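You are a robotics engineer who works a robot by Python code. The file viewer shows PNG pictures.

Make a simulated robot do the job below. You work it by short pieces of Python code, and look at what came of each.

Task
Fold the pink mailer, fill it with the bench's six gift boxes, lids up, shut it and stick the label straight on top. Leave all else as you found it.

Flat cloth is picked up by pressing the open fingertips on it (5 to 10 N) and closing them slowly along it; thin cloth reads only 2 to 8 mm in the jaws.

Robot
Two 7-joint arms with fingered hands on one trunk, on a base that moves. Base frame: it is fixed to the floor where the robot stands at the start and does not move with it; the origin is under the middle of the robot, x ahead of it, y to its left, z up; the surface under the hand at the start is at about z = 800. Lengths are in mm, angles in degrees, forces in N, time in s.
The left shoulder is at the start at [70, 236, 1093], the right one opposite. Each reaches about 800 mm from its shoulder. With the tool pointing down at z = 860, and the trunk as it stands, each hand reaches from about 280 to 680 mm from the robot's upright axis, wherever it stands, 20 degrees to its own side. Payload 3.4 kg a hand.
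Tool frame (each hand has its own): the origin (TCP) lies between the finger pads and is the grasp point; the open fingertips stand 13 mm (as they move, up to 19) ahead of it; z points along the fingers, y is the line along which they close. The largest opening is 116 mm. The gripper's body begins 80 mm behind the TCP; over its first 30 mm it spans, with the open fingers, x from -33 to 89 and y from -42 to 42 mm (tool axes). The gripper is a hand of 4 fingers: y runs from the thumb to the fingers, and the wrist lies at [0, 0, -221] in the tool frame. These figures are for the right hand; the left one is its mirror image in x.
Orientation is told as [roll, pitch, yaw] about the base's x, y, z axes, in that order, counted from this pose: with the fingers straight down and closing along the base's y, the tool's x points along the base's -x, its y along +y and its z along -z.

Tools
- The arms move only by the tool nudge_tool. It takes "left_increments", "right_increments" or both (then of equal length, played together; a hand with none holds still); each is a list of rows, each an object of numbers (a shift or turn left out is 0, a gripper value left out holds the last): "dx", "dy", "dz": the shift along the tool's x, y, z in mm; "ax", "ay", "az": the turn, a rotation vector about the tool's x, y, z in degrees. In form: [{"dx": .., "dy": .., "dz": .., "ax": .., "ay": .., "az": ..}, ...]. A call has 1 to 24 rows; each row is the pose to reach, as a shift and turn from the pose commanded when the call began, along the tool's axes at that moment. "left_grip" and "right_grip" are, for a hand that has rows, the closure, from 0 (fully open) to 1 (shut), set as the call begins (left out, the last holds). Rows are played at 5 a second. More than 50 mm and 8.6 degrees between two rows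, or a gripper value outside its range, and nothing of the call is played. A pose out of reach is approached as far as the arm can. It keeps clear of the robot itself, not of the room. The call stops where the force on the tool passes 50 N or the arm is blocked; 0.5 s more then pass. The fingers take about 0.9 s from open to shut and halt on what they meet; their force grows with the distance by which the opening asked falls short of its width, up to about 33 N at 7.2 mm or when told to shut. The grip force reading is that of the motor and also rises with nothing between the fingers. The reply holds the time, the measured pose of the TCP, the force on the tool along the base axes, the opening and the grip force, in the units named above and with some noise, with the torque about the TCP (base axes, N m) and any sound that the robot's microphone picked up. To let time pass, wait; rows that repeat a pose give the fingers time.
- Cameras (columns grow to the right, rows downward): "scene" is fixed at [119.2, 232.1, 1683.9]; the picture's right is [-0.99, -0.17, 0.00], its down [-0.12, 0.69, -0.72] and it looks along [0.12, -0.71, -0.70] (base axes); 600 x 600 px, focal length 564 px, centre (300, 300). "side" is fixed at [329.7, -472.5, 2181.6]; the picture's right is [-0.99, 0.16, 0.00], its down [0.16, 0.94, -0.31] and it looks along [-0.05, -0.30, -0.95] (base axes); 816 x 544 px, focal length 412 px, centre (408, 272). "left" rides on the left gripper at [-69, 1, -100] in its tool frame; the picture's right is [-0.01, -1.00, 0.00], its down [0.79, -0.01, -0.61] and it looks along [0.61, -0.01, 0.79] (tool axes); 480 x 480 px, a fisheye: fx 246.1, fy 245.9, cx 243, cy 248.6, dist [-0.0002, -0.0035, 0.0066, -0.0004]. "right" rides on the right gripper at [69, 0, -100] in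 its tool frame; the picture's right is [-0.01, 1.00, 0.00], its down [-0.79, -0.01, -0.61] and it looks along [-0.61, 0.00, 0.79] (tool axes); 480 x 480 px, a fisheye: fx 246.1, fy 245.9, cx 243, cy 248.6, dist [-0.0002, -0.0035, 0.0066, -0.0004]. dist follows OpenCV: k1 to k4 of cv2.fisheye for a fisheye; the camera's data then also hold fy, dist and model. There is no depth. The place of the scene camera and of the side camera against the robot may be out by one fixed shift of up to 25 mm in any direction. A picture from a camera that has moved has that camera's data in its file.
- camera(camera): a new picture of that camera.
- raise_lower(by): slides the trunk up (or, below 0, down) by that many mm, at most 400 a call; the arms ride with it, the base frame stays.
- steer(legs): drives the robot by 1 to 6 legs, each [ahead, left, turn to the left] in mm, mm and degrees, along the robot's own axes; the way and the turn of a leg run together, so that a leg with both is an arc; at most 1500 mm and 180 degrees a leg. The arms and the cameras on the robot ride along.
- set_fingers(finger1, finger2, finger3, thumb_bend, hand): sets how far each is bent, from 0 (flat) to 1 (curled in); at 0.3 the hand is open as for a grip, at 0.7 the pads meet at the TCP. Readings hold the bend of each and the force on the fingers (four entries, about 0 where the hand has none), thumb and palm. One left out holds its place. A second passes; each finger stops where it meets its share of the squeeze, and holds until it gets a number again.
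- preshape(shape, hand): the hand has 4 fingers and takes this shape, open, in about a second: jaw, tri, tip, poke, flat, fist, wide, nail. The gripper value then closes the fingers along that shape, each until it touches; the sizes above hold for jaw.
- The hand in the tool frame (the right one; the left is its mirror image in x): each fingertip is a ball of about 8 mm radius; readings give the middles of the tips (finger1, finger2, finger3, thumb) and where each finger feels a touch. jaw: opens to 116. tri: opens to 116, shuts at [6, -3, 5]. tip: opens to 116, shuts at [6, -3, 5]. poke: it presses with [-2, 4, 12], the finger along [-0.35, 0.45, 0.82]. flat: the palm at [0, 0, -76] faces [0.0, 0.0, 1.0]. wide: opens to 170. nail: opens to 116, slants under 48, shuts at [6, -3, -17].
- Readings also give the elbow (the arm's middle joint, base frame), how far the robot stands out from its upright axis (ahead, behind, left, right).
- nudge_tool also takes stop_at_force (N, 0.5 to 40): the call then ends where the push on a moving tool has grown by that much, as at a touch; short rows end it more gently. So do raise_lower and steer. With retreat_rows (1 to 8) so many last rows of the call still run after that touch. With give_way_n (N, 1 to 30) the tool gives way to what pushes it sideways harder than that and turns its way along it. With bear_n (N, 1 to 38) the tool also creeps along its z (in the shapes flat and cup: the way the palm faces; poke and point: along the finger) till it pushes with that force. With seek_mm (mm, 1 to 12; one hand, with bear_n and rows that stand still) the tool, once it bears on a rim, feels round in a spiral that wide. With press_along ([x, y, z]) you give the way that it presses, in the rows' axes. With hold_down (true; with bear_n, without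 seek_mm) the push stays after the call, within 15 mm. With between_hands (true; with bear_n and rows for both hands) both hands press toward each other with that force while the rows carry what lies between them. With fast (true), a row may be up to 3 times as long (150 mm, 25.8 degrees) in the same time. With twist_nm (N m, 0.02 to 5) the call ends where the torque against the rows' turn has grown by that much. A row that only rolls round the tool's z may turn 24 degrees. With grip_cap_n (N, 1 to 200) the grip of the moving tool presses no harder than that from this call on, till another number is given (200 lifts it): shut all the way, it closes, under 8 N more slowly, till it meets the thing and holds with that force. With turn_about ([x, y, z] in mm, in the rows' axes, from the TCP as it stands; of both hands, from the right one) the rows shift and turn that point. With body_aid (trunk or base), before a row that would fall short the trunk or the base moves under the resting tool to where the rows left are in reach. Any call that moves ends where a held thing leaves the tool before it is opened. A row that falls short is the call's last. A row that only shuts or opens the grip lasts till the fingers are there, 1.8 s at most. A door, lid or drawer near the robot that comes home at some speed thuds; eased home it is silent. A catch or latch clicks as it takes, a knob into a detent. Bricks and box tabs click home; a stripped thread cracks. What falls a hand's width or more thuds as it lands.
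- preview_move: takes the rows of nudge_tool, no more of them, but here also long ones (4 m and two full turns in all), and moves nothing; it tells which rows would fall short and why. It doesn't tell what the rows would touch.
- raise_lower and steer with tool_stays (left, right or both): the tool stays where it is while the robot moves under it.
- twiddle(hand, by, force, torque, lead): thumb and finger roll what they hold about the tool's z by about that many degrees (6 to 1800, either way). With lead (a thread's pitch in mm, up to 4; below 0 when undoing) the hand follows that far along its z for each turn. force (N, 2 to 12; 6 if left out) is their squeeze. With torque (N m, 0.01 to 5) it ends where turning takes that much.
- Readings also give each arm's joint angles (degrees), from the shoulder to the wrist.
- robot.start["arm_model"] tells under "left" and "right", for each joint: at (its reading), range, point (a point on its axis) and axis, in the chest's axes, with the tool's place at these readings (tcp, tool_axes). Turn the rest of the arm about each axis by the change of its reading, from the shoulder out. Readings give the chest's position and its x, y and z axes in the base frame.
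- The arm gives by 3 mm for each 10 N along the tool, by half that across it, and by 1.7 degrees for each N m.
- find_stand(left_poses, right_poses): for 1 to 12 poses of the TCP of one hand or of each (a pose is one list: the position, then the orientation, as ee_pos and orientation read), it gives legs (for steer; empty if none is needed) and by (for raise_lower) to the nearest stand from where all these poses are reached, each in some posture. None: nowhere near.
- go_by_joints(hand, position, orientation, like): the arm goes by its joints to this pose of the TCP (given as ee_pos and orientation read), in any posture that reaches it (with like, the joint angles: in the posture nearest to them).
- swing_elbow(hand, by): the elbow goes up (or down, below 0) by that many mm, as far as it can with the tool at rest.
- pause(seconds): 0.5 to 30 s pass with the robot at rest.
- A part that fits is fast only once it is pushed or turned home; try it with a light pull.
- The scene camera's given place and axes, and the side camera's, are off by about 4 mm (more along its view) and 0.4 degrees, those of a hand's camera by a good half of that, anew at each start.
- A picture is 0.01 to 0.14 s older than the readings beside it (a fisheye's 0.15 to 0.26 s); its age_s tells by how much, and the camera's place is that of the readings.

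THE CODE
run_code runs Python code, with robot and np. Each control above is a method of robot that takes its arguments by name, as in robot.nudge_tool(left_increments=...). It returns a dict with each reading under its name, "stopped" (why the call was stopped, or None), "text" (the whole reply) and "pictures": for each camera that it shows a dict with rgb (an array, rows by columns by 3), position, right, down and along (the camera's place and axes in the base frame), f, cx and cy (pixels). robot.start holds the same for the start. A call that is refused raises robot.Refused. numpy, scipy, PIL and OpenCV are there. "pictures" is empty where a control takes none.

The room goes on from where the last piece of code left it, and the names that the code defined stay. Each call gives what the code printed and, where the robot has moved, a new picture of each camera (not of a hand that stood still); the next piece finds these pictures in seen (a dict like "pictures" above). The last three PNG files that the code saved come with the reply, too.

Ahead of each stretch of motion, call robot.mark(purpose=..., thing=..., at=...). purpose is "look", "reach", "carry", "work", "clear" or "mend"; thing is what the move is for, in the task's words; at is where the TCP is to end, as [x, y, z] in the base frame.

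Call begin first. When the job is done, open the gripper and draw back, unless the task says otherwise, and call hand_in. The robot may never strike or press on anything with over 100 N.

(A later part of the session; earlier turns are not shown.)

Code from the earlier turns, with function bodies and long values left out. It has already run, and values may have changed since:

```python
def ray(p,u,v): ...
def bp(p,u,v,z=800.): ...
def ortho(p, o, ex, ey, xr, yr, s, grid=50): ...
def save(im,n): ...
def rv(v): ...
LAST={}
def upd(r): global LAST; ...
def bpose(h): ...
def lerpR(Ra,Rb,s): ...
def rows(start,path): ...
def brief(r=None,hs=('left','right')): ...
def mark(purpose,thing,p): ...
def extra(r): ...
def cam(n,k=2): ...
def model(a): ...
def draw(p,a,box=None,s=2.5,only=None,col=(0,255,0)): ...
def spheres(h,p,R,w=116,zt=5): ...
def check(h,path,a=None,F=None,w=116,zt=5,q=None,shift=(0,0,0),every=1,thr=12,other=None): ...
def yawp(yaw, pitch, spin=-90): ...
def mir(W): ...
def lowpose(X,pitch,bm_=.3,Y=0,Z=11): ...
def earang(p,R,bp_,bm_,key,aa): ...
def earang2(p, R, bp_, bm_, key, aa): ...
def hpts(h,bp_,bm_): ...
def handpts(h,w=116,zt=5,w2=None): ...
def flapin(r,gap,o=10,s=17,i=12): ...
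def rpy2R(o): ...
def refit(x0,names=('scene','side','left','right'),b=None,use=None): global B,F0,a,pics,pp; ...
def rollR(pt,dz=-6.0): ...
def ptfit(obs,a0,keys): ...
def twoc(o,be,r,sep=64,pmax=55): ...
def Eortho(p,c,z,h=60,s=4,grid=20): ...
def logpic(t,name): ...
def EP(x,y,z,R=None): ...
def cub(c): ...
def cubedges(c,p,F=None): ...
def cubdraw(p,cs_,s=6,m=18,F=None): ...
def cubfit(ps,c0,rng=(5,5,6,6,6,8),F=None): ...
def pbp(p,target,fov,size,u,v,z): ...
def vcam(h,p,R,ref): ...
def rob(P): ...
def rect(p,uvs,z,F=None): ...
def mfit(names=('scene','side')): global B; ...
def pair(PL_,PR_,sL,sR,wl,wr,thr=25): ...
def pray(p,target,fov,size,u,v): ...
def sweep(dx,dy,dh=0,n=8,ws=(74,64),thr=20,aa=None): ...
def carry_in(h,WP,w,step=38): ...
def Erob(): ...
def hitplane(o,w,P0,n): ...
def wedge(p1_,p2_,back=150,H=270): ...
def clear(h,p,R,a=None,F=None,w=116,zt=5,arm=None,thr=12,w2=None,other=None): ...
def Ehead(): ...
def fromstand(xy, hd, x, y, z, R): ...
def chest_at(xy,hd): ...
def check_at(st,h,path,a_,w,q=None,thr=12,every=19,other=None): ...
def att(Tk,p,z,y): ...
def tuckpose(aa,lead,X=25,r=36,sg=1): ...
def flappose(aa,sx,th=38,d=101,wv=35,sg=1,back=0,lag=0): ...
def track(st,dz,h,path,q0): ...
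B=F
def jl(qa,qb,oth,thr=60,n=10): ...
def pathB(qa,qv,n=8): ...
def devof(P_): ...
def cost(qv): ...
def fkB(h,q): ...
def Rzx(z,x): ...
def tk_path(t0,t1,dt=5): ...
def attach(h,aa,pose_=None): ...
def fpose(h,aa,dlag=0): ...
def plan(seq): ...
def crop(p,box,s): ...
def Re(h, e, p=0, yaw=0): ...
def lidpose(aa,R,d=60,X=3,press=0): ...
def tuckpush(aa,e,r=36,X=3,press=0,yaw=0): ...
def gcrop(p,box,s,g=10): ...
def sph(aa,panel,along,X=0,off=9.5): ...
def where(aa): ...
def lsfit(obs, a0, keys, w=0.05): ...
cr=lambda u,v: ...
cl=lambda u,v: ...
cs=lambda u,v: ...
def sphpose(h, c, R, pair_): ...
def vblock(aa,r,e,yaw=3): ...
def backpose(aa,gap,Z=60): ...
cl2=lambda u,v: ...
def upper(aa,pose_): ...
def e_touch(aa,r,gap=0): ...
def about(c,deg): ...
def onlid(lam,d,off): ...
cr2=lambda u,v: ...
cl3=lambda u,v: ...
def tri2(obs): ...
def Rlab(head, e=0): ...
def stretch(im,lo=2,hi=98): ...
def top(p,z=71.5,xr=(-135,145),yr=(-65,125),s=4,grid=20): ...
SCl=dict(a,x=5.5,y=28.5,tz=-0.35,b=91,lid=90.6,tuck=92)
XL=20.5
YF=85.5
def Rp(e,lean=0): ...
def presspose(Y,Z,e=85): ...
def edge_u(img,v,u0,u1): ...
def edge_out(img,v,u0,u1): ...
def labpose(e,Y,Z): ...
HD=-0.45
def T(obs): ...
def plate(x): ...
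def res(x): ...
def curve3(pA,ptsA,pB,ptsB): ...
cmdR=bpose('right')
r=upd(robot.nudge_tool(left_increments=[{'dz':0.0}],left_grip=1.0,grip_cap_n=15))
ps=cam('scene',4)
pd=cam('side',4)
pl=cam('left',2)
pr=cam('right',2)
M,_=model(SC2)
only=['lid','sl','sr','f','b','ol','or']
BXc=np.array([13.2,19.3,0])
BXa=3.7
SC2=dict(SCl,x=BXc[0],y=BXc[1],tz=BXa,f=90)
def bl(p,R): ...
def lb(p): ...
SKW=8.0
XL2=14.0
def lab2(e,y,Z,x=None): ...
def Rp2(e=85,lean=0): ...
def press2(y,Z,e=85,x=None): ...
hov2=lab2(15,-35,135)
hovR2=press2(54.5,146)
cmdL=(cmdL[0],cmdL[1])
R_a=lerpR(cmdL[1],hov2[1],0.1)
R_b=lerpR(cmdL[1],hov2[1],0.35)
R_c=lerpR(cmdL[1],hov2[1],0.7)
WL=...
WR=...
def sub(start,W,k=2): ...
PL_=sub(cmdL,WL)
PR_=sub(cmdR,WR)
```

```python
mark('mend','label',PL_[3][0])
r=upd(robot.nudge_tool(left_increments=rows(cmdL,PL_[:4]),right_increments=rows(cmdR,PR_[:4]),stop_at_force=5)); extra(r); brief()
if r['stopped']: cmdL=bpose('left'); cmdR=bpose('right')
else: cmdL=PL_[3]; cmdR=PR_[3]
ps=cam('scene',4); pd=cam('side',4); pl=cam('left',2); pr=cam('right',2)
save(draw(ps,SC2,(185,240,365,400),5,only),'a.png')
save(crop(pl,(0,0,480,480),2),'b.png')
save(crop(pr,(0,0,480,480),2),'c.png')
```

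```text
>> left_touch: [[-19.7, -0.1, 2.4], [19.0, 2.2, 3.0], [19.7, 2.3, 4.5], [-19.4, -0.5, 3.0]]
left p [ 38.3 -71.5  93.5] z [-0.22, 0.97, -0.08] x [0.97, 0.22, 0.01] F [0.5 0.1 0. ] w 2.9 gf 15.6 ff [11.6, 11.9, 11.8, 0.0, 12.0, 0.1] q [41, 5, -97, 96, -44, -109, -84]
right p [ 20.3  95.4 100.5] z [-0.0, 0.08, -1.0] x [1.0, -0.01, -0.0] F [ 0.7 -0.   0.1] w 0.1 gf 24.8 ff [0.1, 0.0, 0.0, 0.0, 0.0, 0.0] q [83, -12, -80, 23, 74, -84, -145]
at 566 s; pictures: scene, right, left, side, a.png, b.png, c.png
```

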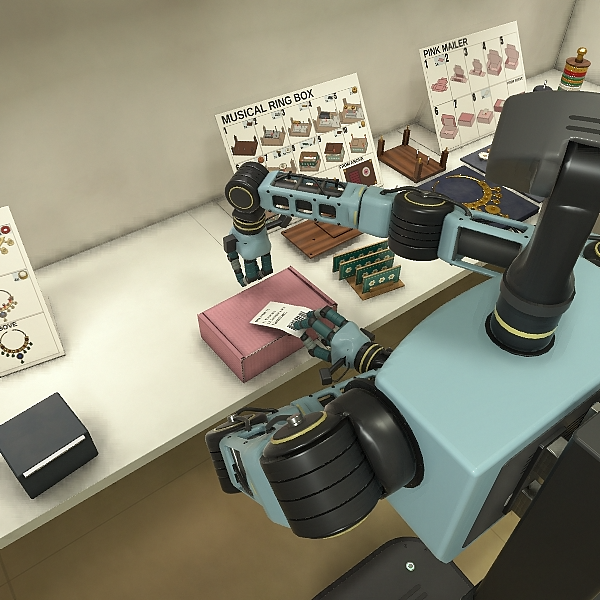

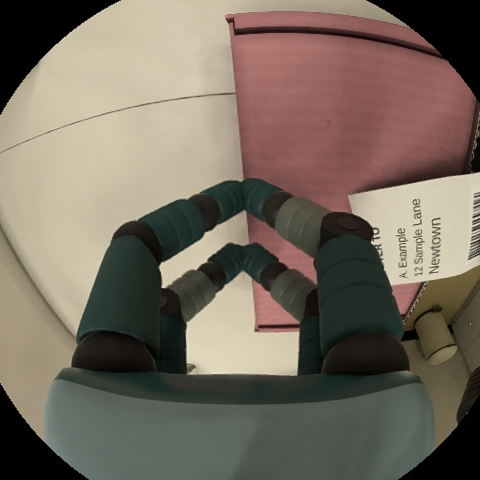

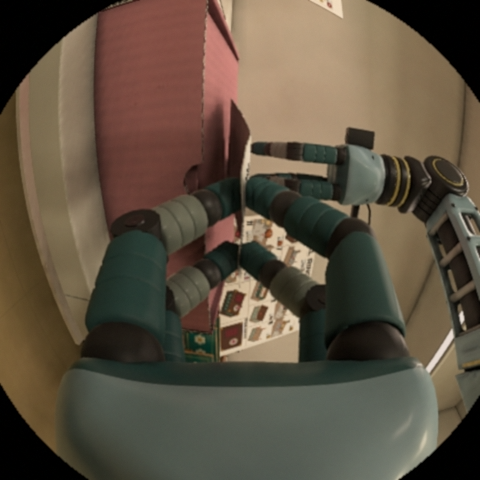

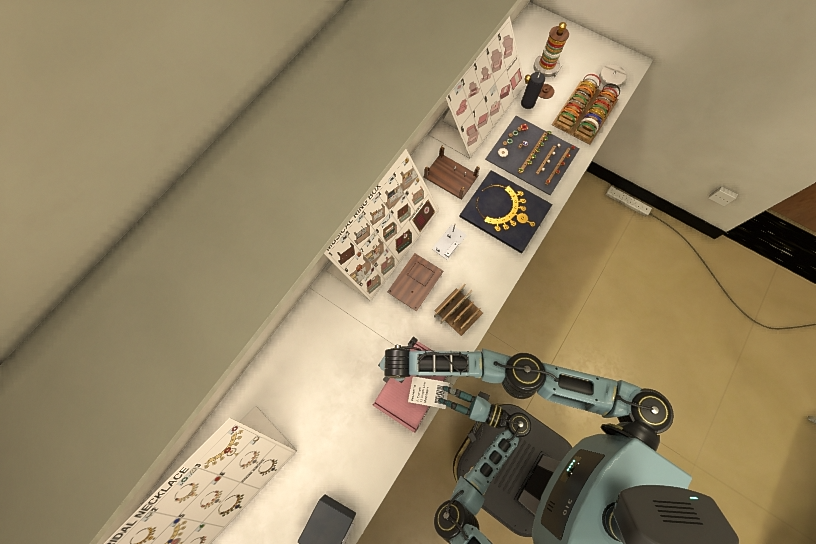

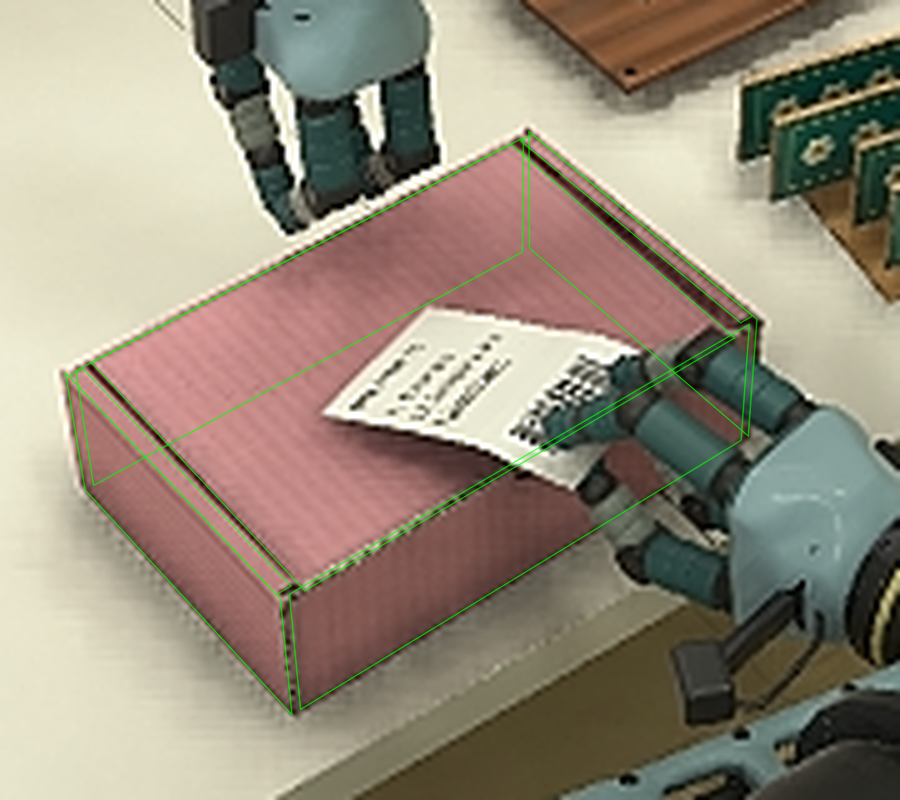

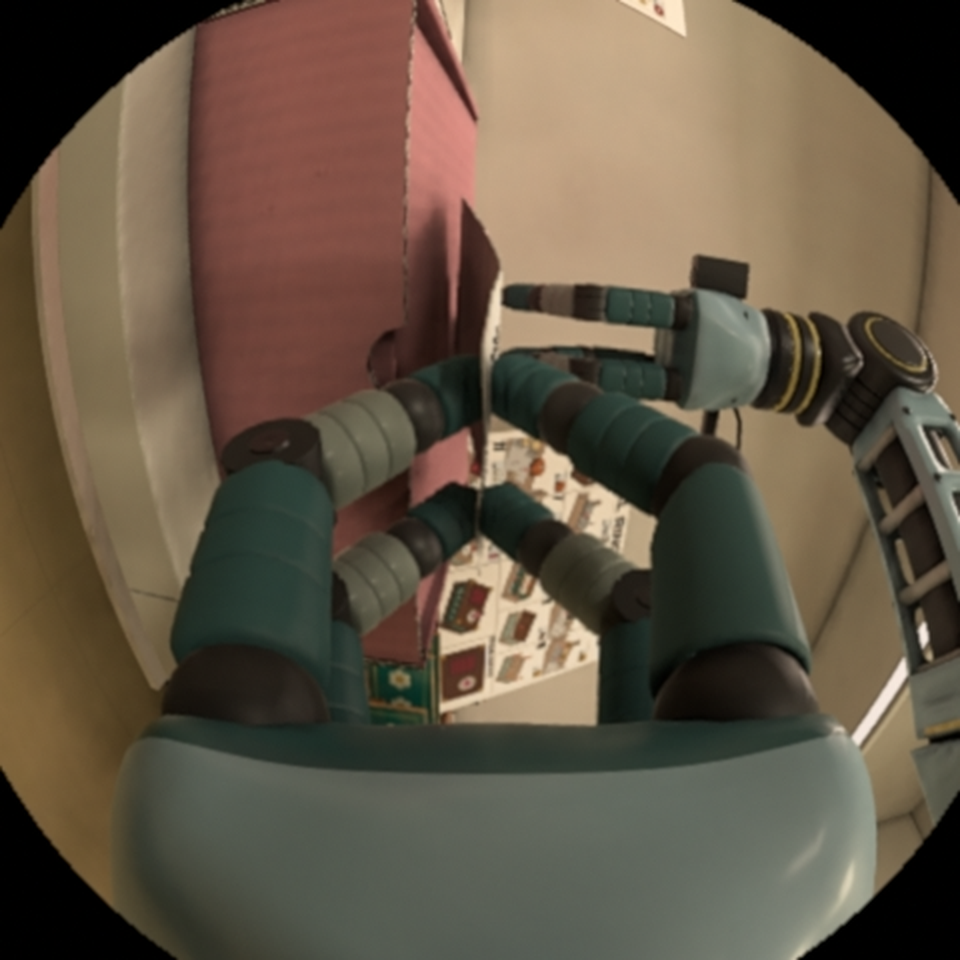

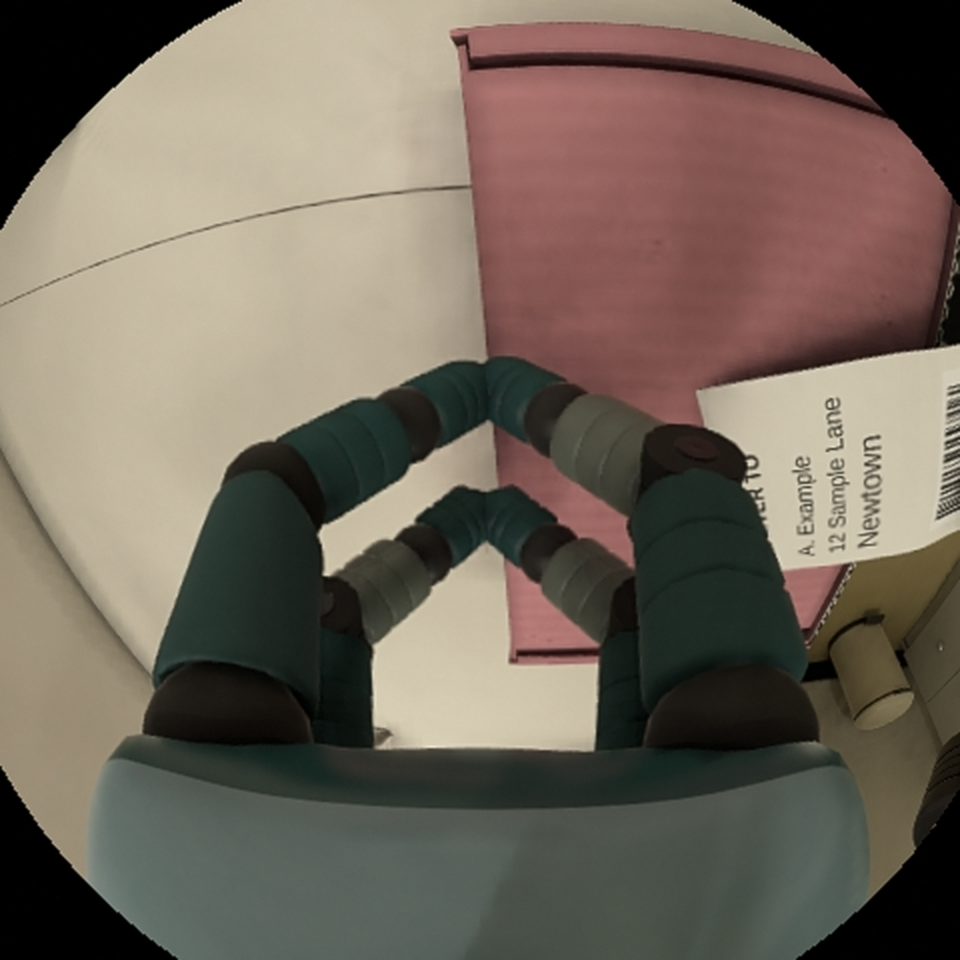

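```python
ps=cam('scene',8); pd=cam('side',8); pl=cam('left',4); pr=cam('right',4)
save(np.hstack([gcrop(ps,(240,285,330,350),12),gcrop(pd,(400,365,460,415),15.6)[:780]]),'a.png')
save(gcrop(pr,(330,150,480,300),6),'b.png')
save(gcrop(pl,(200,85,280,295),5),'c.png')
```

```text
at 566 s; pictures: b.png, c.png
```

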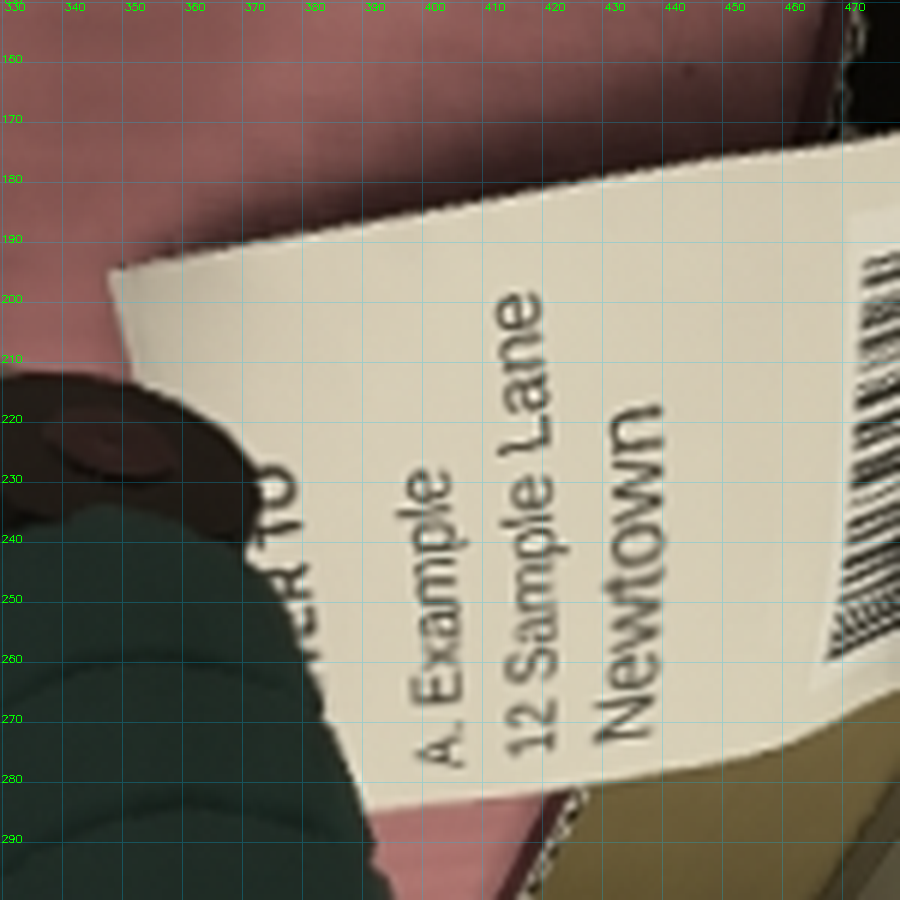

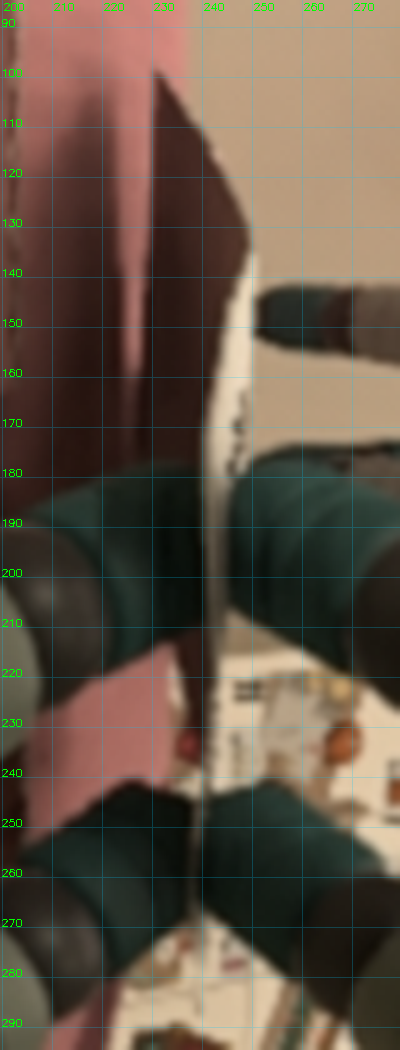

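```python
save(gcrop(ps,(240,285,330,350),12),'d.png'); save(gcrop(pd,(400,365,460,415),15),'e.png')
```

```text
at 566 s; pictures: d.png, e.png
```

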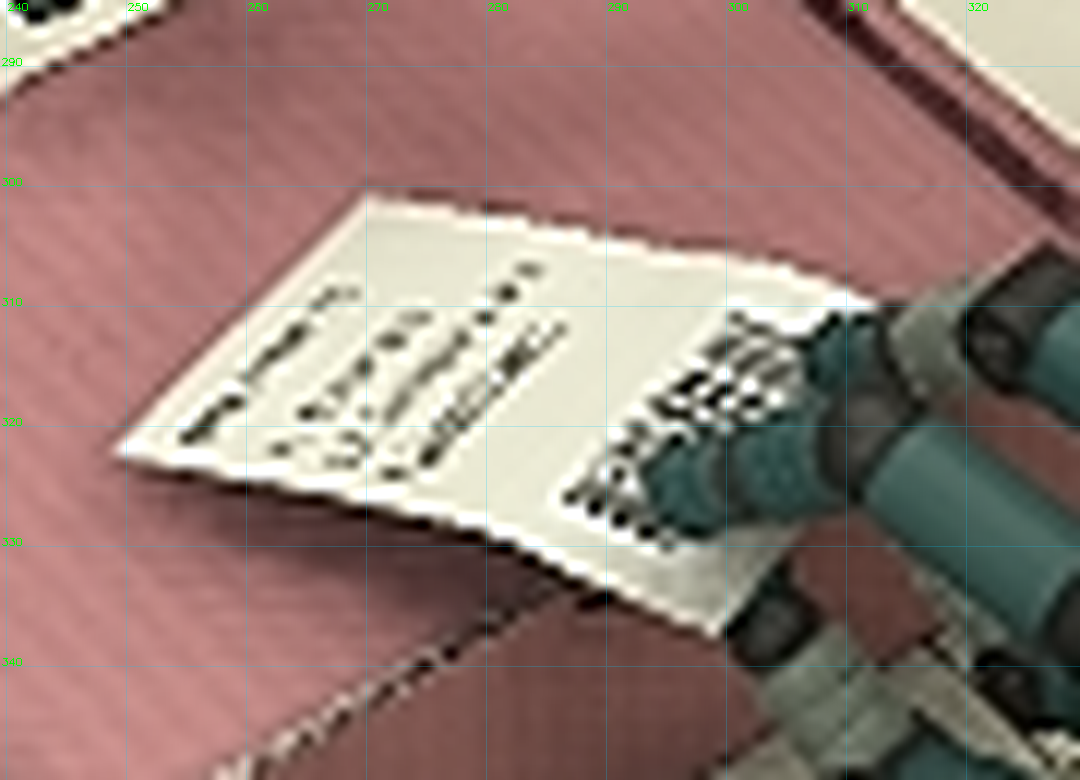

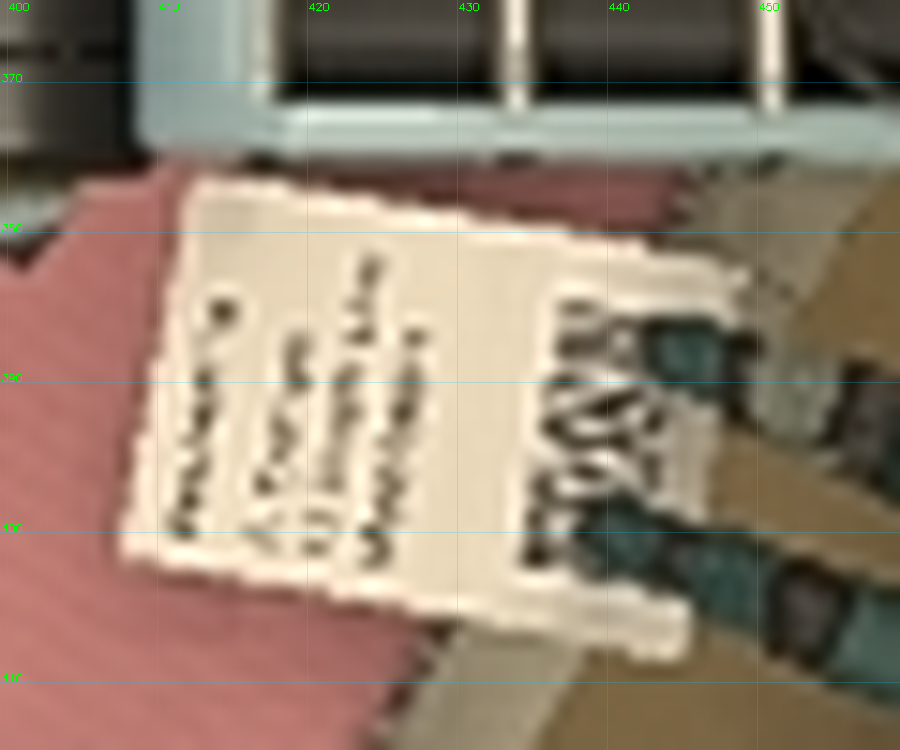

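```python
BLc,r_=T([(ps,(248.3,322.2)),(pl,(230.6,98.3)),(pd,(407.2,401.7))]); print('BL',BLc,r_)
BRc,r_=T([(ps,(270,300.6)),(pr,(347.5,194.6)),(pd,(412,376.1))]); print('BR',BRc,r_)
FLc,r_=T([(ps,(299.5,337.8)),(pl,(241,167)),(pd,(445,408.7))]); print('FL',FLc,r_)
FRc=B.l(bp(pd,449.3,382.5,800+FLc[2])); print('FR',FRc)
for a,b in((BLc,BRc),(FLc,FRc)): d=b-a; print('across',np.linalg.norm(d),np.degrees(np.arctan2(d[1],d[0])))
for a,b in((FLc,BLc),(FRc,BRc)): d=b-a; print('along',np.linalg.norm(d),np.degrees(np.arctan2(-d[0],d[1])))
p,R=bpose('left'); print('hand head',np.degrees(np.arctan2(R[1,0],R[0,0])))
for c in (FLc,FRc,BLc,BRc): print(R.T@(c-p))
```

```text
BL [-38.2   5.5  76.1] [ 0.6 -0.5 -0.1 -0.6  0.1 -0.9]
BR [30.6 35.1 70.1] [ 0.5  0.2 -0.2  0.2  0.4 -0.4]
FL [  5.3 -98.1  95.2] [-0.9  0.5  0.1  0.3 -0.3  0.6]
FR [ 76.6 -67.   95.2]
across 75.0983902132872 23.282579248312835
across 77.78961742844541 23.566012789548758
along 114.00533024557082 22.742529855149947
along 114.79192908266471 24.238794754344394
hand head 12.846311277873799
[-38.1  -0.3 -18.7]
[38.3 -1.1 -4.3]
[-57.6   9.3  93.2]
[ 16.   14.5 107.3]
at 566 s; pictures: none, as the robot has not moved
```

```python
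SKW=10.6; XL2=16.0
def press2(y,Z,e=85,x=14.0): R=Rp2(e); return bl(np.array([x,y,Z])-R@[0,0,4.5],R)
hov2=lab2(15,-33.5,133); hovR2=press2(50,135)
WL=[(np.array([37,-68,113]),lerpR(cmdL[1],hov2[1],0.25)),(np.array([34,-48,129]),lerpR(cmdL[1],hov2[1],0.65)),hov2]
WR=[(np.array([22,95,118]),lerpR(cmdR[1],hovR2[1],0.3)),(np.array([23,86,134]),lerpR(cmdR[1],hovR2[1],0.7)),hovR2]
PL_=sub(cmdL,WL); PR_=sub(cmdR,WR)
check('left',PL_,SC2,w=0,thr=6,every=3); check('right',PR_,SC2,w=0,thr=4,every=3); pair(PL_,PR_,cmdL,cmdR,0,0,25)
mark('carry','label',hov2[0])
r=upd(robot.nudge_tool(left_increments=rows(cmdL,PL_),right_increments=rows(cmdR,PR_))); extra(r); brief()
if r['stopped']: cmdL=bpose('left'); cmdR=bpose('right')
else: cmdL=PL_[-1]; cmdR=PR_[-1]
ps=cam('scene',8); pd=cam('side',8); pl=cam('left',4); pr=cam('right',4)
save(gcrop(ps,(220,255,320,345),10),'a.png')
save(gcrop(pl,(130,60,300,300),4),'b.png')
save(gcrop(pr,(130,30,460,330),3.5),'c.png')
```

```text
0 [ 38. -70. 104.] [42, 7, -97, 100, -42, -107, -86]  {}
3 [ 34. -48. 129.] [47, 16, -92, 112, -33, -96, -90]  {}
5 [ 31. -13. 133.] [50, 23, -89, 114, -24, -84, -91]  {}
0 [ 22.  95. 110.] [83, -10, -80, 26, 74, -85, -145]  {}
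3 [ 23.  86. 134.] [85, -5, -79, 37, 75, -89, -142]  {}
5 [ 24.  70. 139.] [84, 1, -79, 49, 75, -90, -137]  {}
hand-hand {}
  >> left_touch: [[-19.0, 0.7, 3.4], [19.0, 3.9, 2.3], [19.1, 1.3, 4.0], [-19.6, 0.5, 3.6]]
left p [ 33.  -11.6 133.3] z [0.12, 0.96, -0.26] x [0.99, -0.11, 0.05] F [-0.8 -0.1 -0.7] w 2.8 gf 15.2 ff [11.9, 11.4, 12.0, 0.0, 11.9, 0.1] q [47, 23, -85, 114, -26, -83, -94]
right p [ 22.7  69.8 140. ] z [-0.01, 0.09, -1.0] x [1.0, 0.06, -0.0] F [-0.1 -1.1 -0.6] w 0.1 gf 25.6 ff [0.0, 0.1, 0.0, 0.0, 0.1, 0.1] q [84, 0, -78, 49, 74, -91, -136]
at 567 s; pictures: scene, right, left, side, a.png, b.png, c.png
```

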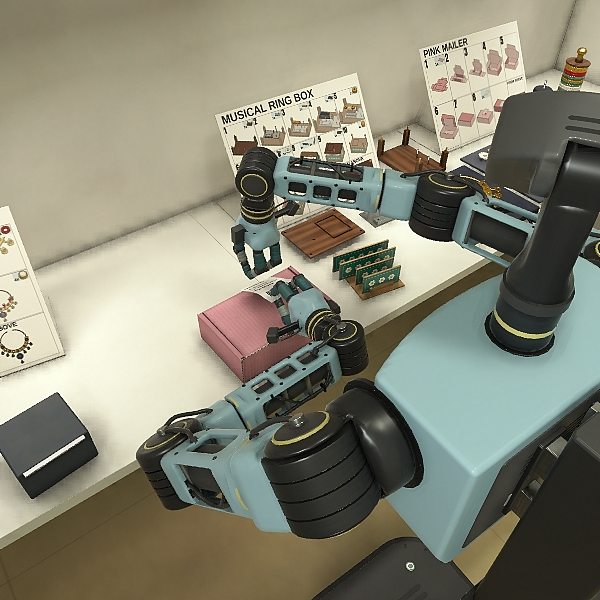

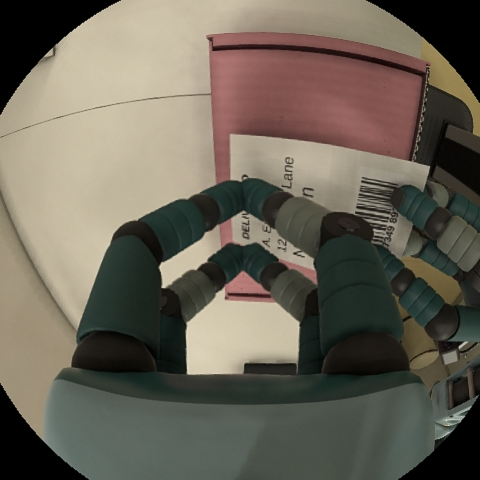

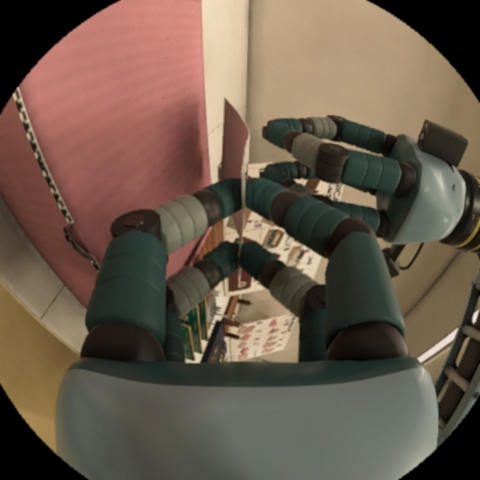

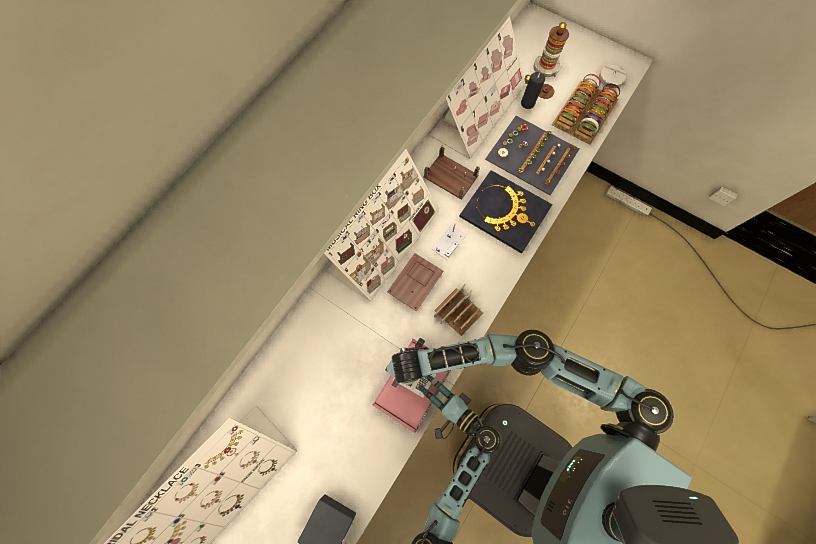

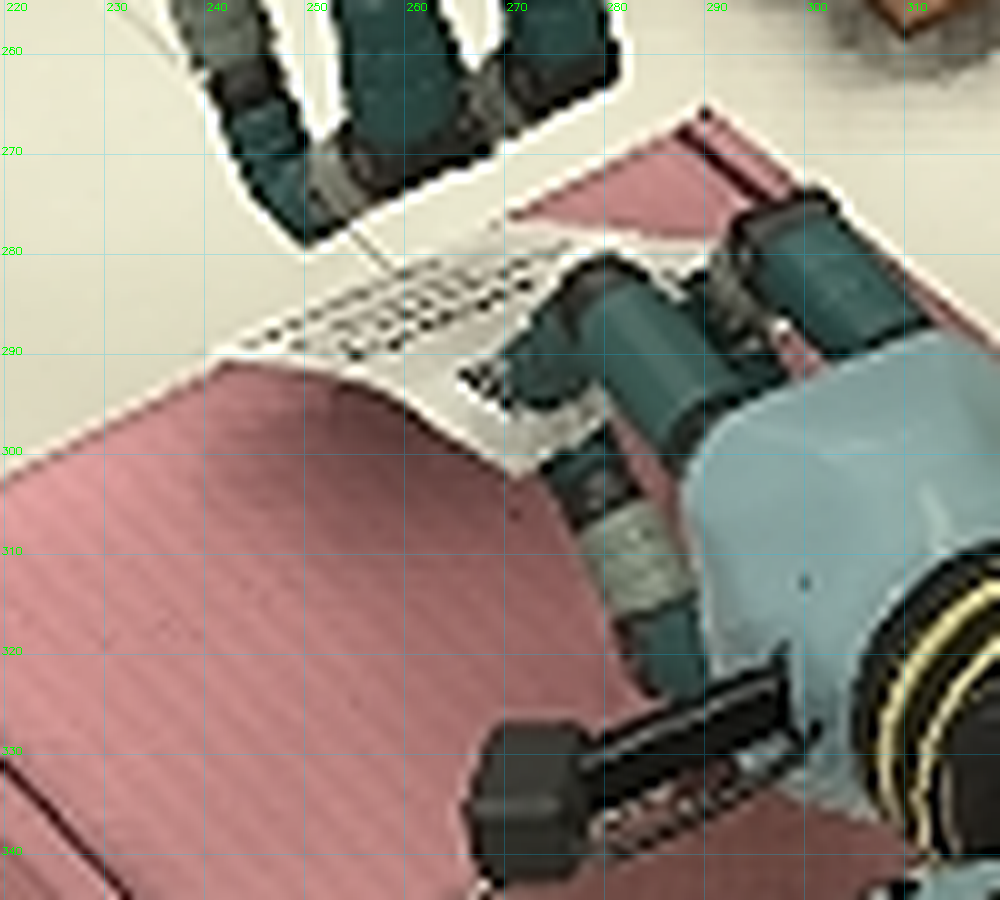

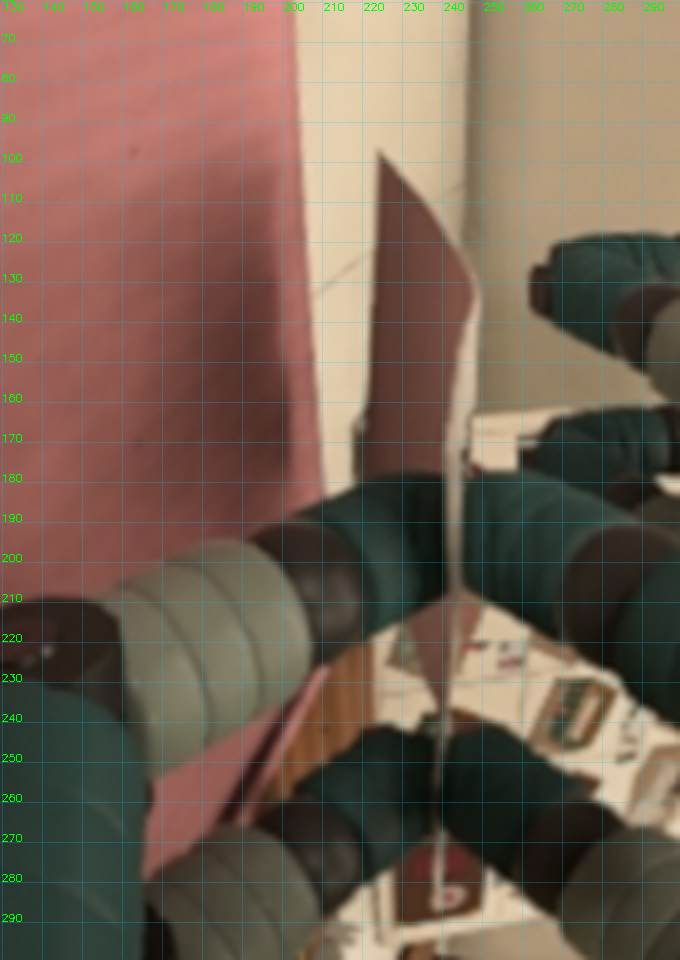

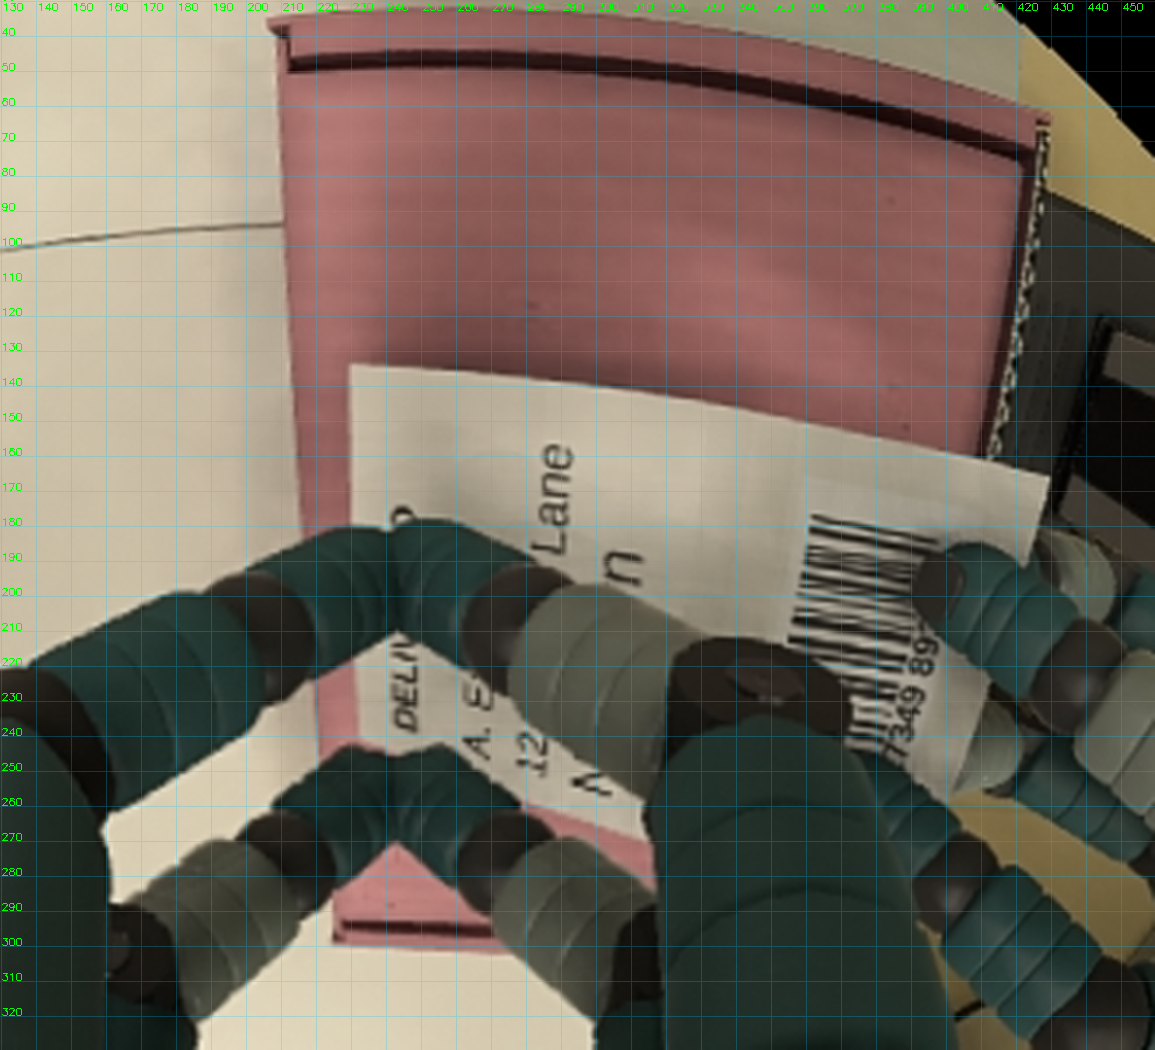

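```python
def onz(p,uv,z): return lb(B.l(bp(p,uv[0],uv[1],800+z)))
print('box in right cam')
for uv in [(208.5,45),(210.5,93),(213.5,140),(216.5,182),(220.5,240),(224.8,297)]: print(' hinge',onz(pr,uv,71.5))
for uv,z in [((212.3,50.3),71.5),((300,51.3),70),((360,60.3),69),((421.3,76.3),67.5)]: print(' lid right',onz(pr,uv,z))
for uv in [(421.3,76.3),(408,158)]: print(' lid front',onz(pr,uv,67.5))
for uv in [(229,295.5),(268,297)]: print(' lid left',onz(pr,uv,71))
FLc,r_=T([(ps,(272,302.5)),(pr,(401,257)),(pl,(240.5,168))]); print('FL',lb(FLc),r_)
FRc,r_=T([(pr,(429.5,166)),(pl,(238.5,289)),(ps,(298,286.5))]); print('FR',lb(FRc),r_)
BLc,r_=T([(ps,(238,290.5)),(pl,(224,96.5))]); print('BL',lb(BLc),r_)
for z in (80,83,86,89): print(z,'BR',onz(pr,(229.3,133.5),z),'far edge',onz(pr,(229.8,180),z),onz(pr,(232,243),z))
p,R=bpose('left'); print('tcp',lb(p), 'cmd',lb(cmdL[0]))
for t in ([-38.1,-0.3,-18.7],[38.3,-1.1,-4.3]): print('pred near',lb(p+R@np.array(t)))
# BL on left-camera ray
o=lb(B.l(np.array(pl['position']))); d=rv([0,0,BXa]).T@B.R.T@ray(pl,224,96.5); d/=np.linalg.norm(d)
for t in (195,200,205,210): print(t,o+d*t)
```

```text
box in right cam
 hinge [108.6  74.5  71.5]
 hinge [75.4 74.4 71.5]
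 hinge [42.6 74.1 71.5]
 hinge [11.  73.8 71.5]
 hinge [-41.   74.1  71.5]
 hinge [-113.    74.9   71.5]
 lid right [104.6  72.2  71.5]
 lid right [104.2  18.3  70. ]
 lid right [104.2 -21.3  69. ]
 lid right [104.8 -70.2  67.5]
 lid front [104.8 -70.2  67.5]
 lid front [ 40.7 -70.5  67.5]
 lid left [-110.8   70.5   71. ]
 lid left [-109.9   30.7   71. ]
FL [-16.4 -38.7 132.3] [ -0.1  -1.8 -15.6  15.9  -5.9  12.4]
FR [ 53.6 -41.4 133.9] [ 0.1  0.6 -0.5 -1.   4.  -1.7]
BL [-25.8  59.4  93.8] [ 0.9 -0.8 -0.2 -0.4]
80 BR [48.6 61.9 80. ] far edge [16.  62.7 80. ] [-37.4  63.1  80. ]
83 BR [49.1 61.4 83. ] far edge [17.2 62.2 83. ] [-35.1  62.7  83. ]
86 BR [49.7 61.  86. ] far edge [18.4 61.8 86. ] [-32.9  62.2  86. ]
89 BR [50.3 60.6 89. ] far edge [19.6 61.3 89. ] [-30.7  61.8  89. ]
tcp [ 17.8 -32.1 133.3] cmd [ 16.  -33.5 133. ]
pred near [-23.1 -43.1 136.6]
pred near [ 54.7 -42.7 137.2]
195 [-24.5  63.7  92.4]
200 [-23.4  68.2  90.8]
205 [-22.3  72.8  89.1]
210 [-21.2  77.4  87.5]
at 567 s; pictures: none, as the robot has not moved
```

```python
for e,Z in ((32,100.5),(32,98),(36,96),(40,94),(28,102)):
  for w in (0,14,24):
    P=lab2(e,-37,Z)
    print(e,Z,w,clear('left',P[0],P[1],SC2,None,w,5,None,12))
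for e in (32,38):
  P=lab2(e,-36,99)
  for eR_ in (85,90,95):
    out=[]
    for y in (40,30,25,20,15,10):
        Q=press2(y,78,eR_); d=[]
        for w in (0,20):
            W2,r2=spheres('right',Q[0],Q[1],0); W1,r1=spheres('left',P[0],P[1],w); d.append(round((np.linalg.norm(W1[:,None]-W2[None],axis=2)-r1[:,None]-r2[None]).min()))
        out.append((y,d))
    print(e,eR_,out)
```

```text
32 100.5 0 {'knuck-f': 7, 'fing-f': 6, 'knuck-lid': 11, 'fing-lid': 10, 'knuck-tuck': 11, 'fing-tuck': 10}
32 100.5 14 {'knuck-f': 6, 'fing-f': 1, 'knuck-lid': 9, 'fing-lid': 5, 'tip-lid': 7, 'knuck-tuck': 9, 'fing-tuck': 5}
32 100.5 24 {'knuck-f': 7, 'fing-f': -1, 'knuck-lid': 10, 'fing-lid': 3, 'tip-lid': 3, 'knuck-tuck': 10, 'fing-tuck': 3}
32 98 0 {'knuck-f': 5, 'fing-f': 4, 'knuck-lid': 8, 'fing-lid': 7, 'tip-lid': 10, 'knuck-tuck': 8, 'fing-tuck': 7}
32 98 14 {'knuck-f': 5, 'fing-f': -1, 'knuck-lid': 8, 'fing-lid': 3, 'tip-lid': 5, 'knuck-tuck': 8, 'fing-tuck': 3}
32 98 24 {'knuck-f': 6, 'fing-f': -3, 'knuck-lid': 8, 'fing-lid': 0, 'tip-lid': 0, 'knuck-tuck': 8, 'fing-tuck': 1}
36 96 0 {'knuck-f': 6, 'fing-f': 4, 'knuck-lid': 10, 'fing-lid': 8, 'tip-lid': 8, 'knuck-tuck': 10, 'fing-tuck': 8}
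36 96 14 {'knuck-f': 7, 'fing-f': 0, 'knuck-lid': 10, 'fing-lid': 3, 'tip-lid': 3, 'knuck-tuck': 10, 'fing-tuck': 4}
36 96 24 {'knuck-f': 8, 'fing-f': -1, 'knuck-lid': 10, 'fing-lid': 0, 'tip-lid': -1, 'knuck-tuck': 10, 'fing-tuck': 2}
40 94 0 {'knuck-f': 8, 'fing-f': 4, 'knuck-lid': 11, 'fing-lid': 7, 'tip-lid': 6, 'knuck-tuck': 11, 'fing-tuck': 8}
40 94 14 {'knuck-f': 8, 'fing-f': 1, 'knuck-lid': 11, 'fing-lid': 2, 'tip-lid': 1, 'knuck-tuck': 11, 'fing-tuck': 5}
40 94 24 {'knuck-f': 10, 'fing-f': -1, 'fing-lid': -1, 'tip-lid': -3, 'fing-tuck': 2}
28 102 0 {'knuck-f': 5, 'fing-f': 5, 'knuck-lid': 9, 'fing-lid': 9, 'knuck-tuck': 9, 'fing-tuck': 9}
28 102 14 {'knuck-f': 4, 'fing-f': 0, 'knuck-lid': 7, 'fing-lid': 4, 'tip-lid': 9, 'knuck-tuck': 7, 'fing-tuck': 4}
28 102 24 {'knuck-f': 5, 'fing-f': -2, 'knuck-lid': 7, 'fing-lid': 2, 'tip-lid': 4, 'knuck-tuck': 7, 'fing-tuck': 2}
32 85 [(40, [9, 1]), (30, [0, -8]), (25, [-5, -12]), (20, [-10, -13]), (15, [-15, -16]), (10, [-17, -18])]
32 90 [(40, [13, 5]), (30, [4, -3]), (25, [-1, -7]), (20, [-6, -11]), (15, [-10, -16]), (10, [-13, -16])]
32 95 [(40, [18, 10]), (30, [8, 1]), (25, [3, -3]), (20, [-1, -8]), (15, [-5, -13]), (10, [-9, -18])]
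38 85 [(40, [8, 1]), (30, [-2, -8]), (25, [-6, -11]), (20, [-11, -14]), (15, [-15, -18]), (10, [-16, -17])]
38 90 [(40, [12, 5]), (30, [3, -4]), (25, [-2, -9]), (20, [-7, -14]), (15, [-11, -18]), (10, [-13, -18])]
38 95 [(40, [16, 10]), (30, [7, 0]), (25, [2, -5]), (20, [-2, -10]), (15, [-7, -15]), (10, [-12, -17])]
at 567 s; pictures: none, as the robot has not moved
```

```python
SKW=10.9
fin2=lab2(32,-38,103.5)
PL_=[lab2(16,-34.5,127),lab2(18,-35,121),lab2(21.5,-35.3,115.5),lab2(25.5,-36,110.5),lab2(29,-37,106.5),fin2]
pre2=press2(44,89,90)
PR_=[press2(y,Z,e) for y,Z,e in ((49.5,129,85.5),(48.5,121,86.3),(47.5,113,87.2),(46.3,105,88.2),(45,96.5,89.2))]+[pre2]
check('left',PL_,SC2,w=0,thr=6,every=3); check('right',PR_,SC2,w=0,thr=4,every=3); pair(PL_,PR_,cmdL,cmdR,0,0,25)
print(clear('left',fin2[0],fin2[1],SC2,None,14,5,None,8))
mark('carry','label',fin2[0])
r=upd(robot.nudge_tool(left_increments=rows(cmdL,PL_),right_increments=rows(cmdR,PR_))); extra(r); brief()
if r['stopped']: cmdL=bpose('left'); cmdR=bpose('right')
else: cmdL=PL_[-1]; cmdR=PR_[-1]
print('tcp',lb(bpose('left')[0]),lb(bpose('right')[0]))
ps=cam('scene',8); pd=cam('side',8); pl=cam('left',4); pr=cam('right',4)
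def top2(p,z=71,xr=(-125,125),yr=(-85,85),s=4,grid=10):
    Rz=B.R@rv([0,0,BXa]); return ortho(p,B.w(BXc+[0,0,z]),Rz[:,0],Rz[:,1],xr,yr,s,grid)
save(top2(pr,71.3,(-60,120),(-60,85),6),'a.png')
save(gcrop(pl,(130,60,330,300),4),'b.png')
save(gcrop(ps,(220,255,320,345),9),'c.png')
```

```text
0 [ 31. -14. 127.] [46, 23, -85, 114, -26, -82, -93]  {}
3 [ 31. -16. 110.] [46, 22, -82, 114, -14, -82, -96]  {}
5 [ 32. -18. 104.] [47, 22, -79, 114, -6, -83, -99]  {}
0 [ 24.  69. 133.] [83, 0, -78, 48, 74, -90, -138]  {}
3 [ 24.  66. 109.] [81, -2, -79, 42, 75, -90, -140]  {}
5 [24. 64. 94.] [80, -4, -79, 38, 75, -89, -143]  {}
hand-hand {3: 24, 4: 22, 5: 21}
{'fing-f': 5}
  >> left_touch: [[-18.9, -0.5, 2.8], [19.7, 3.0, 3.4], [19.3, 2.5, 3.3], [-19.3, 0.3, 3.8]]
left p [ 31.7 -16.6 103.9] z [0.14, 0.84, -0.52] x [0.99, -0.1, 0.1] F [ 0.4 -0.2 -0.5] w 2.4 gf 15.5 ff [11.4, 11.4, 12.1, 0.0, 11.3, 0.1] q [46, 22, -79, 114, -6, -83, -98]
right p [23.1 64.9 93.1] z [0.0, -0.0, -1.0] x [1.0, 0.06, 0.0] F [ 0.4 -0.3  0.3] w 0.1 gf 24.7 ff [0.0, 0.0, 0.1, 0.0, 0.0, 0.1] q [80, -5, -79, 37, 74, -89, -143]
tcp [ 16.2 -37.  103.9] [12.8 44.8 93.1]
at 569 s; pictures: scene, right, left, side, a.png, b.png, c.png
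```

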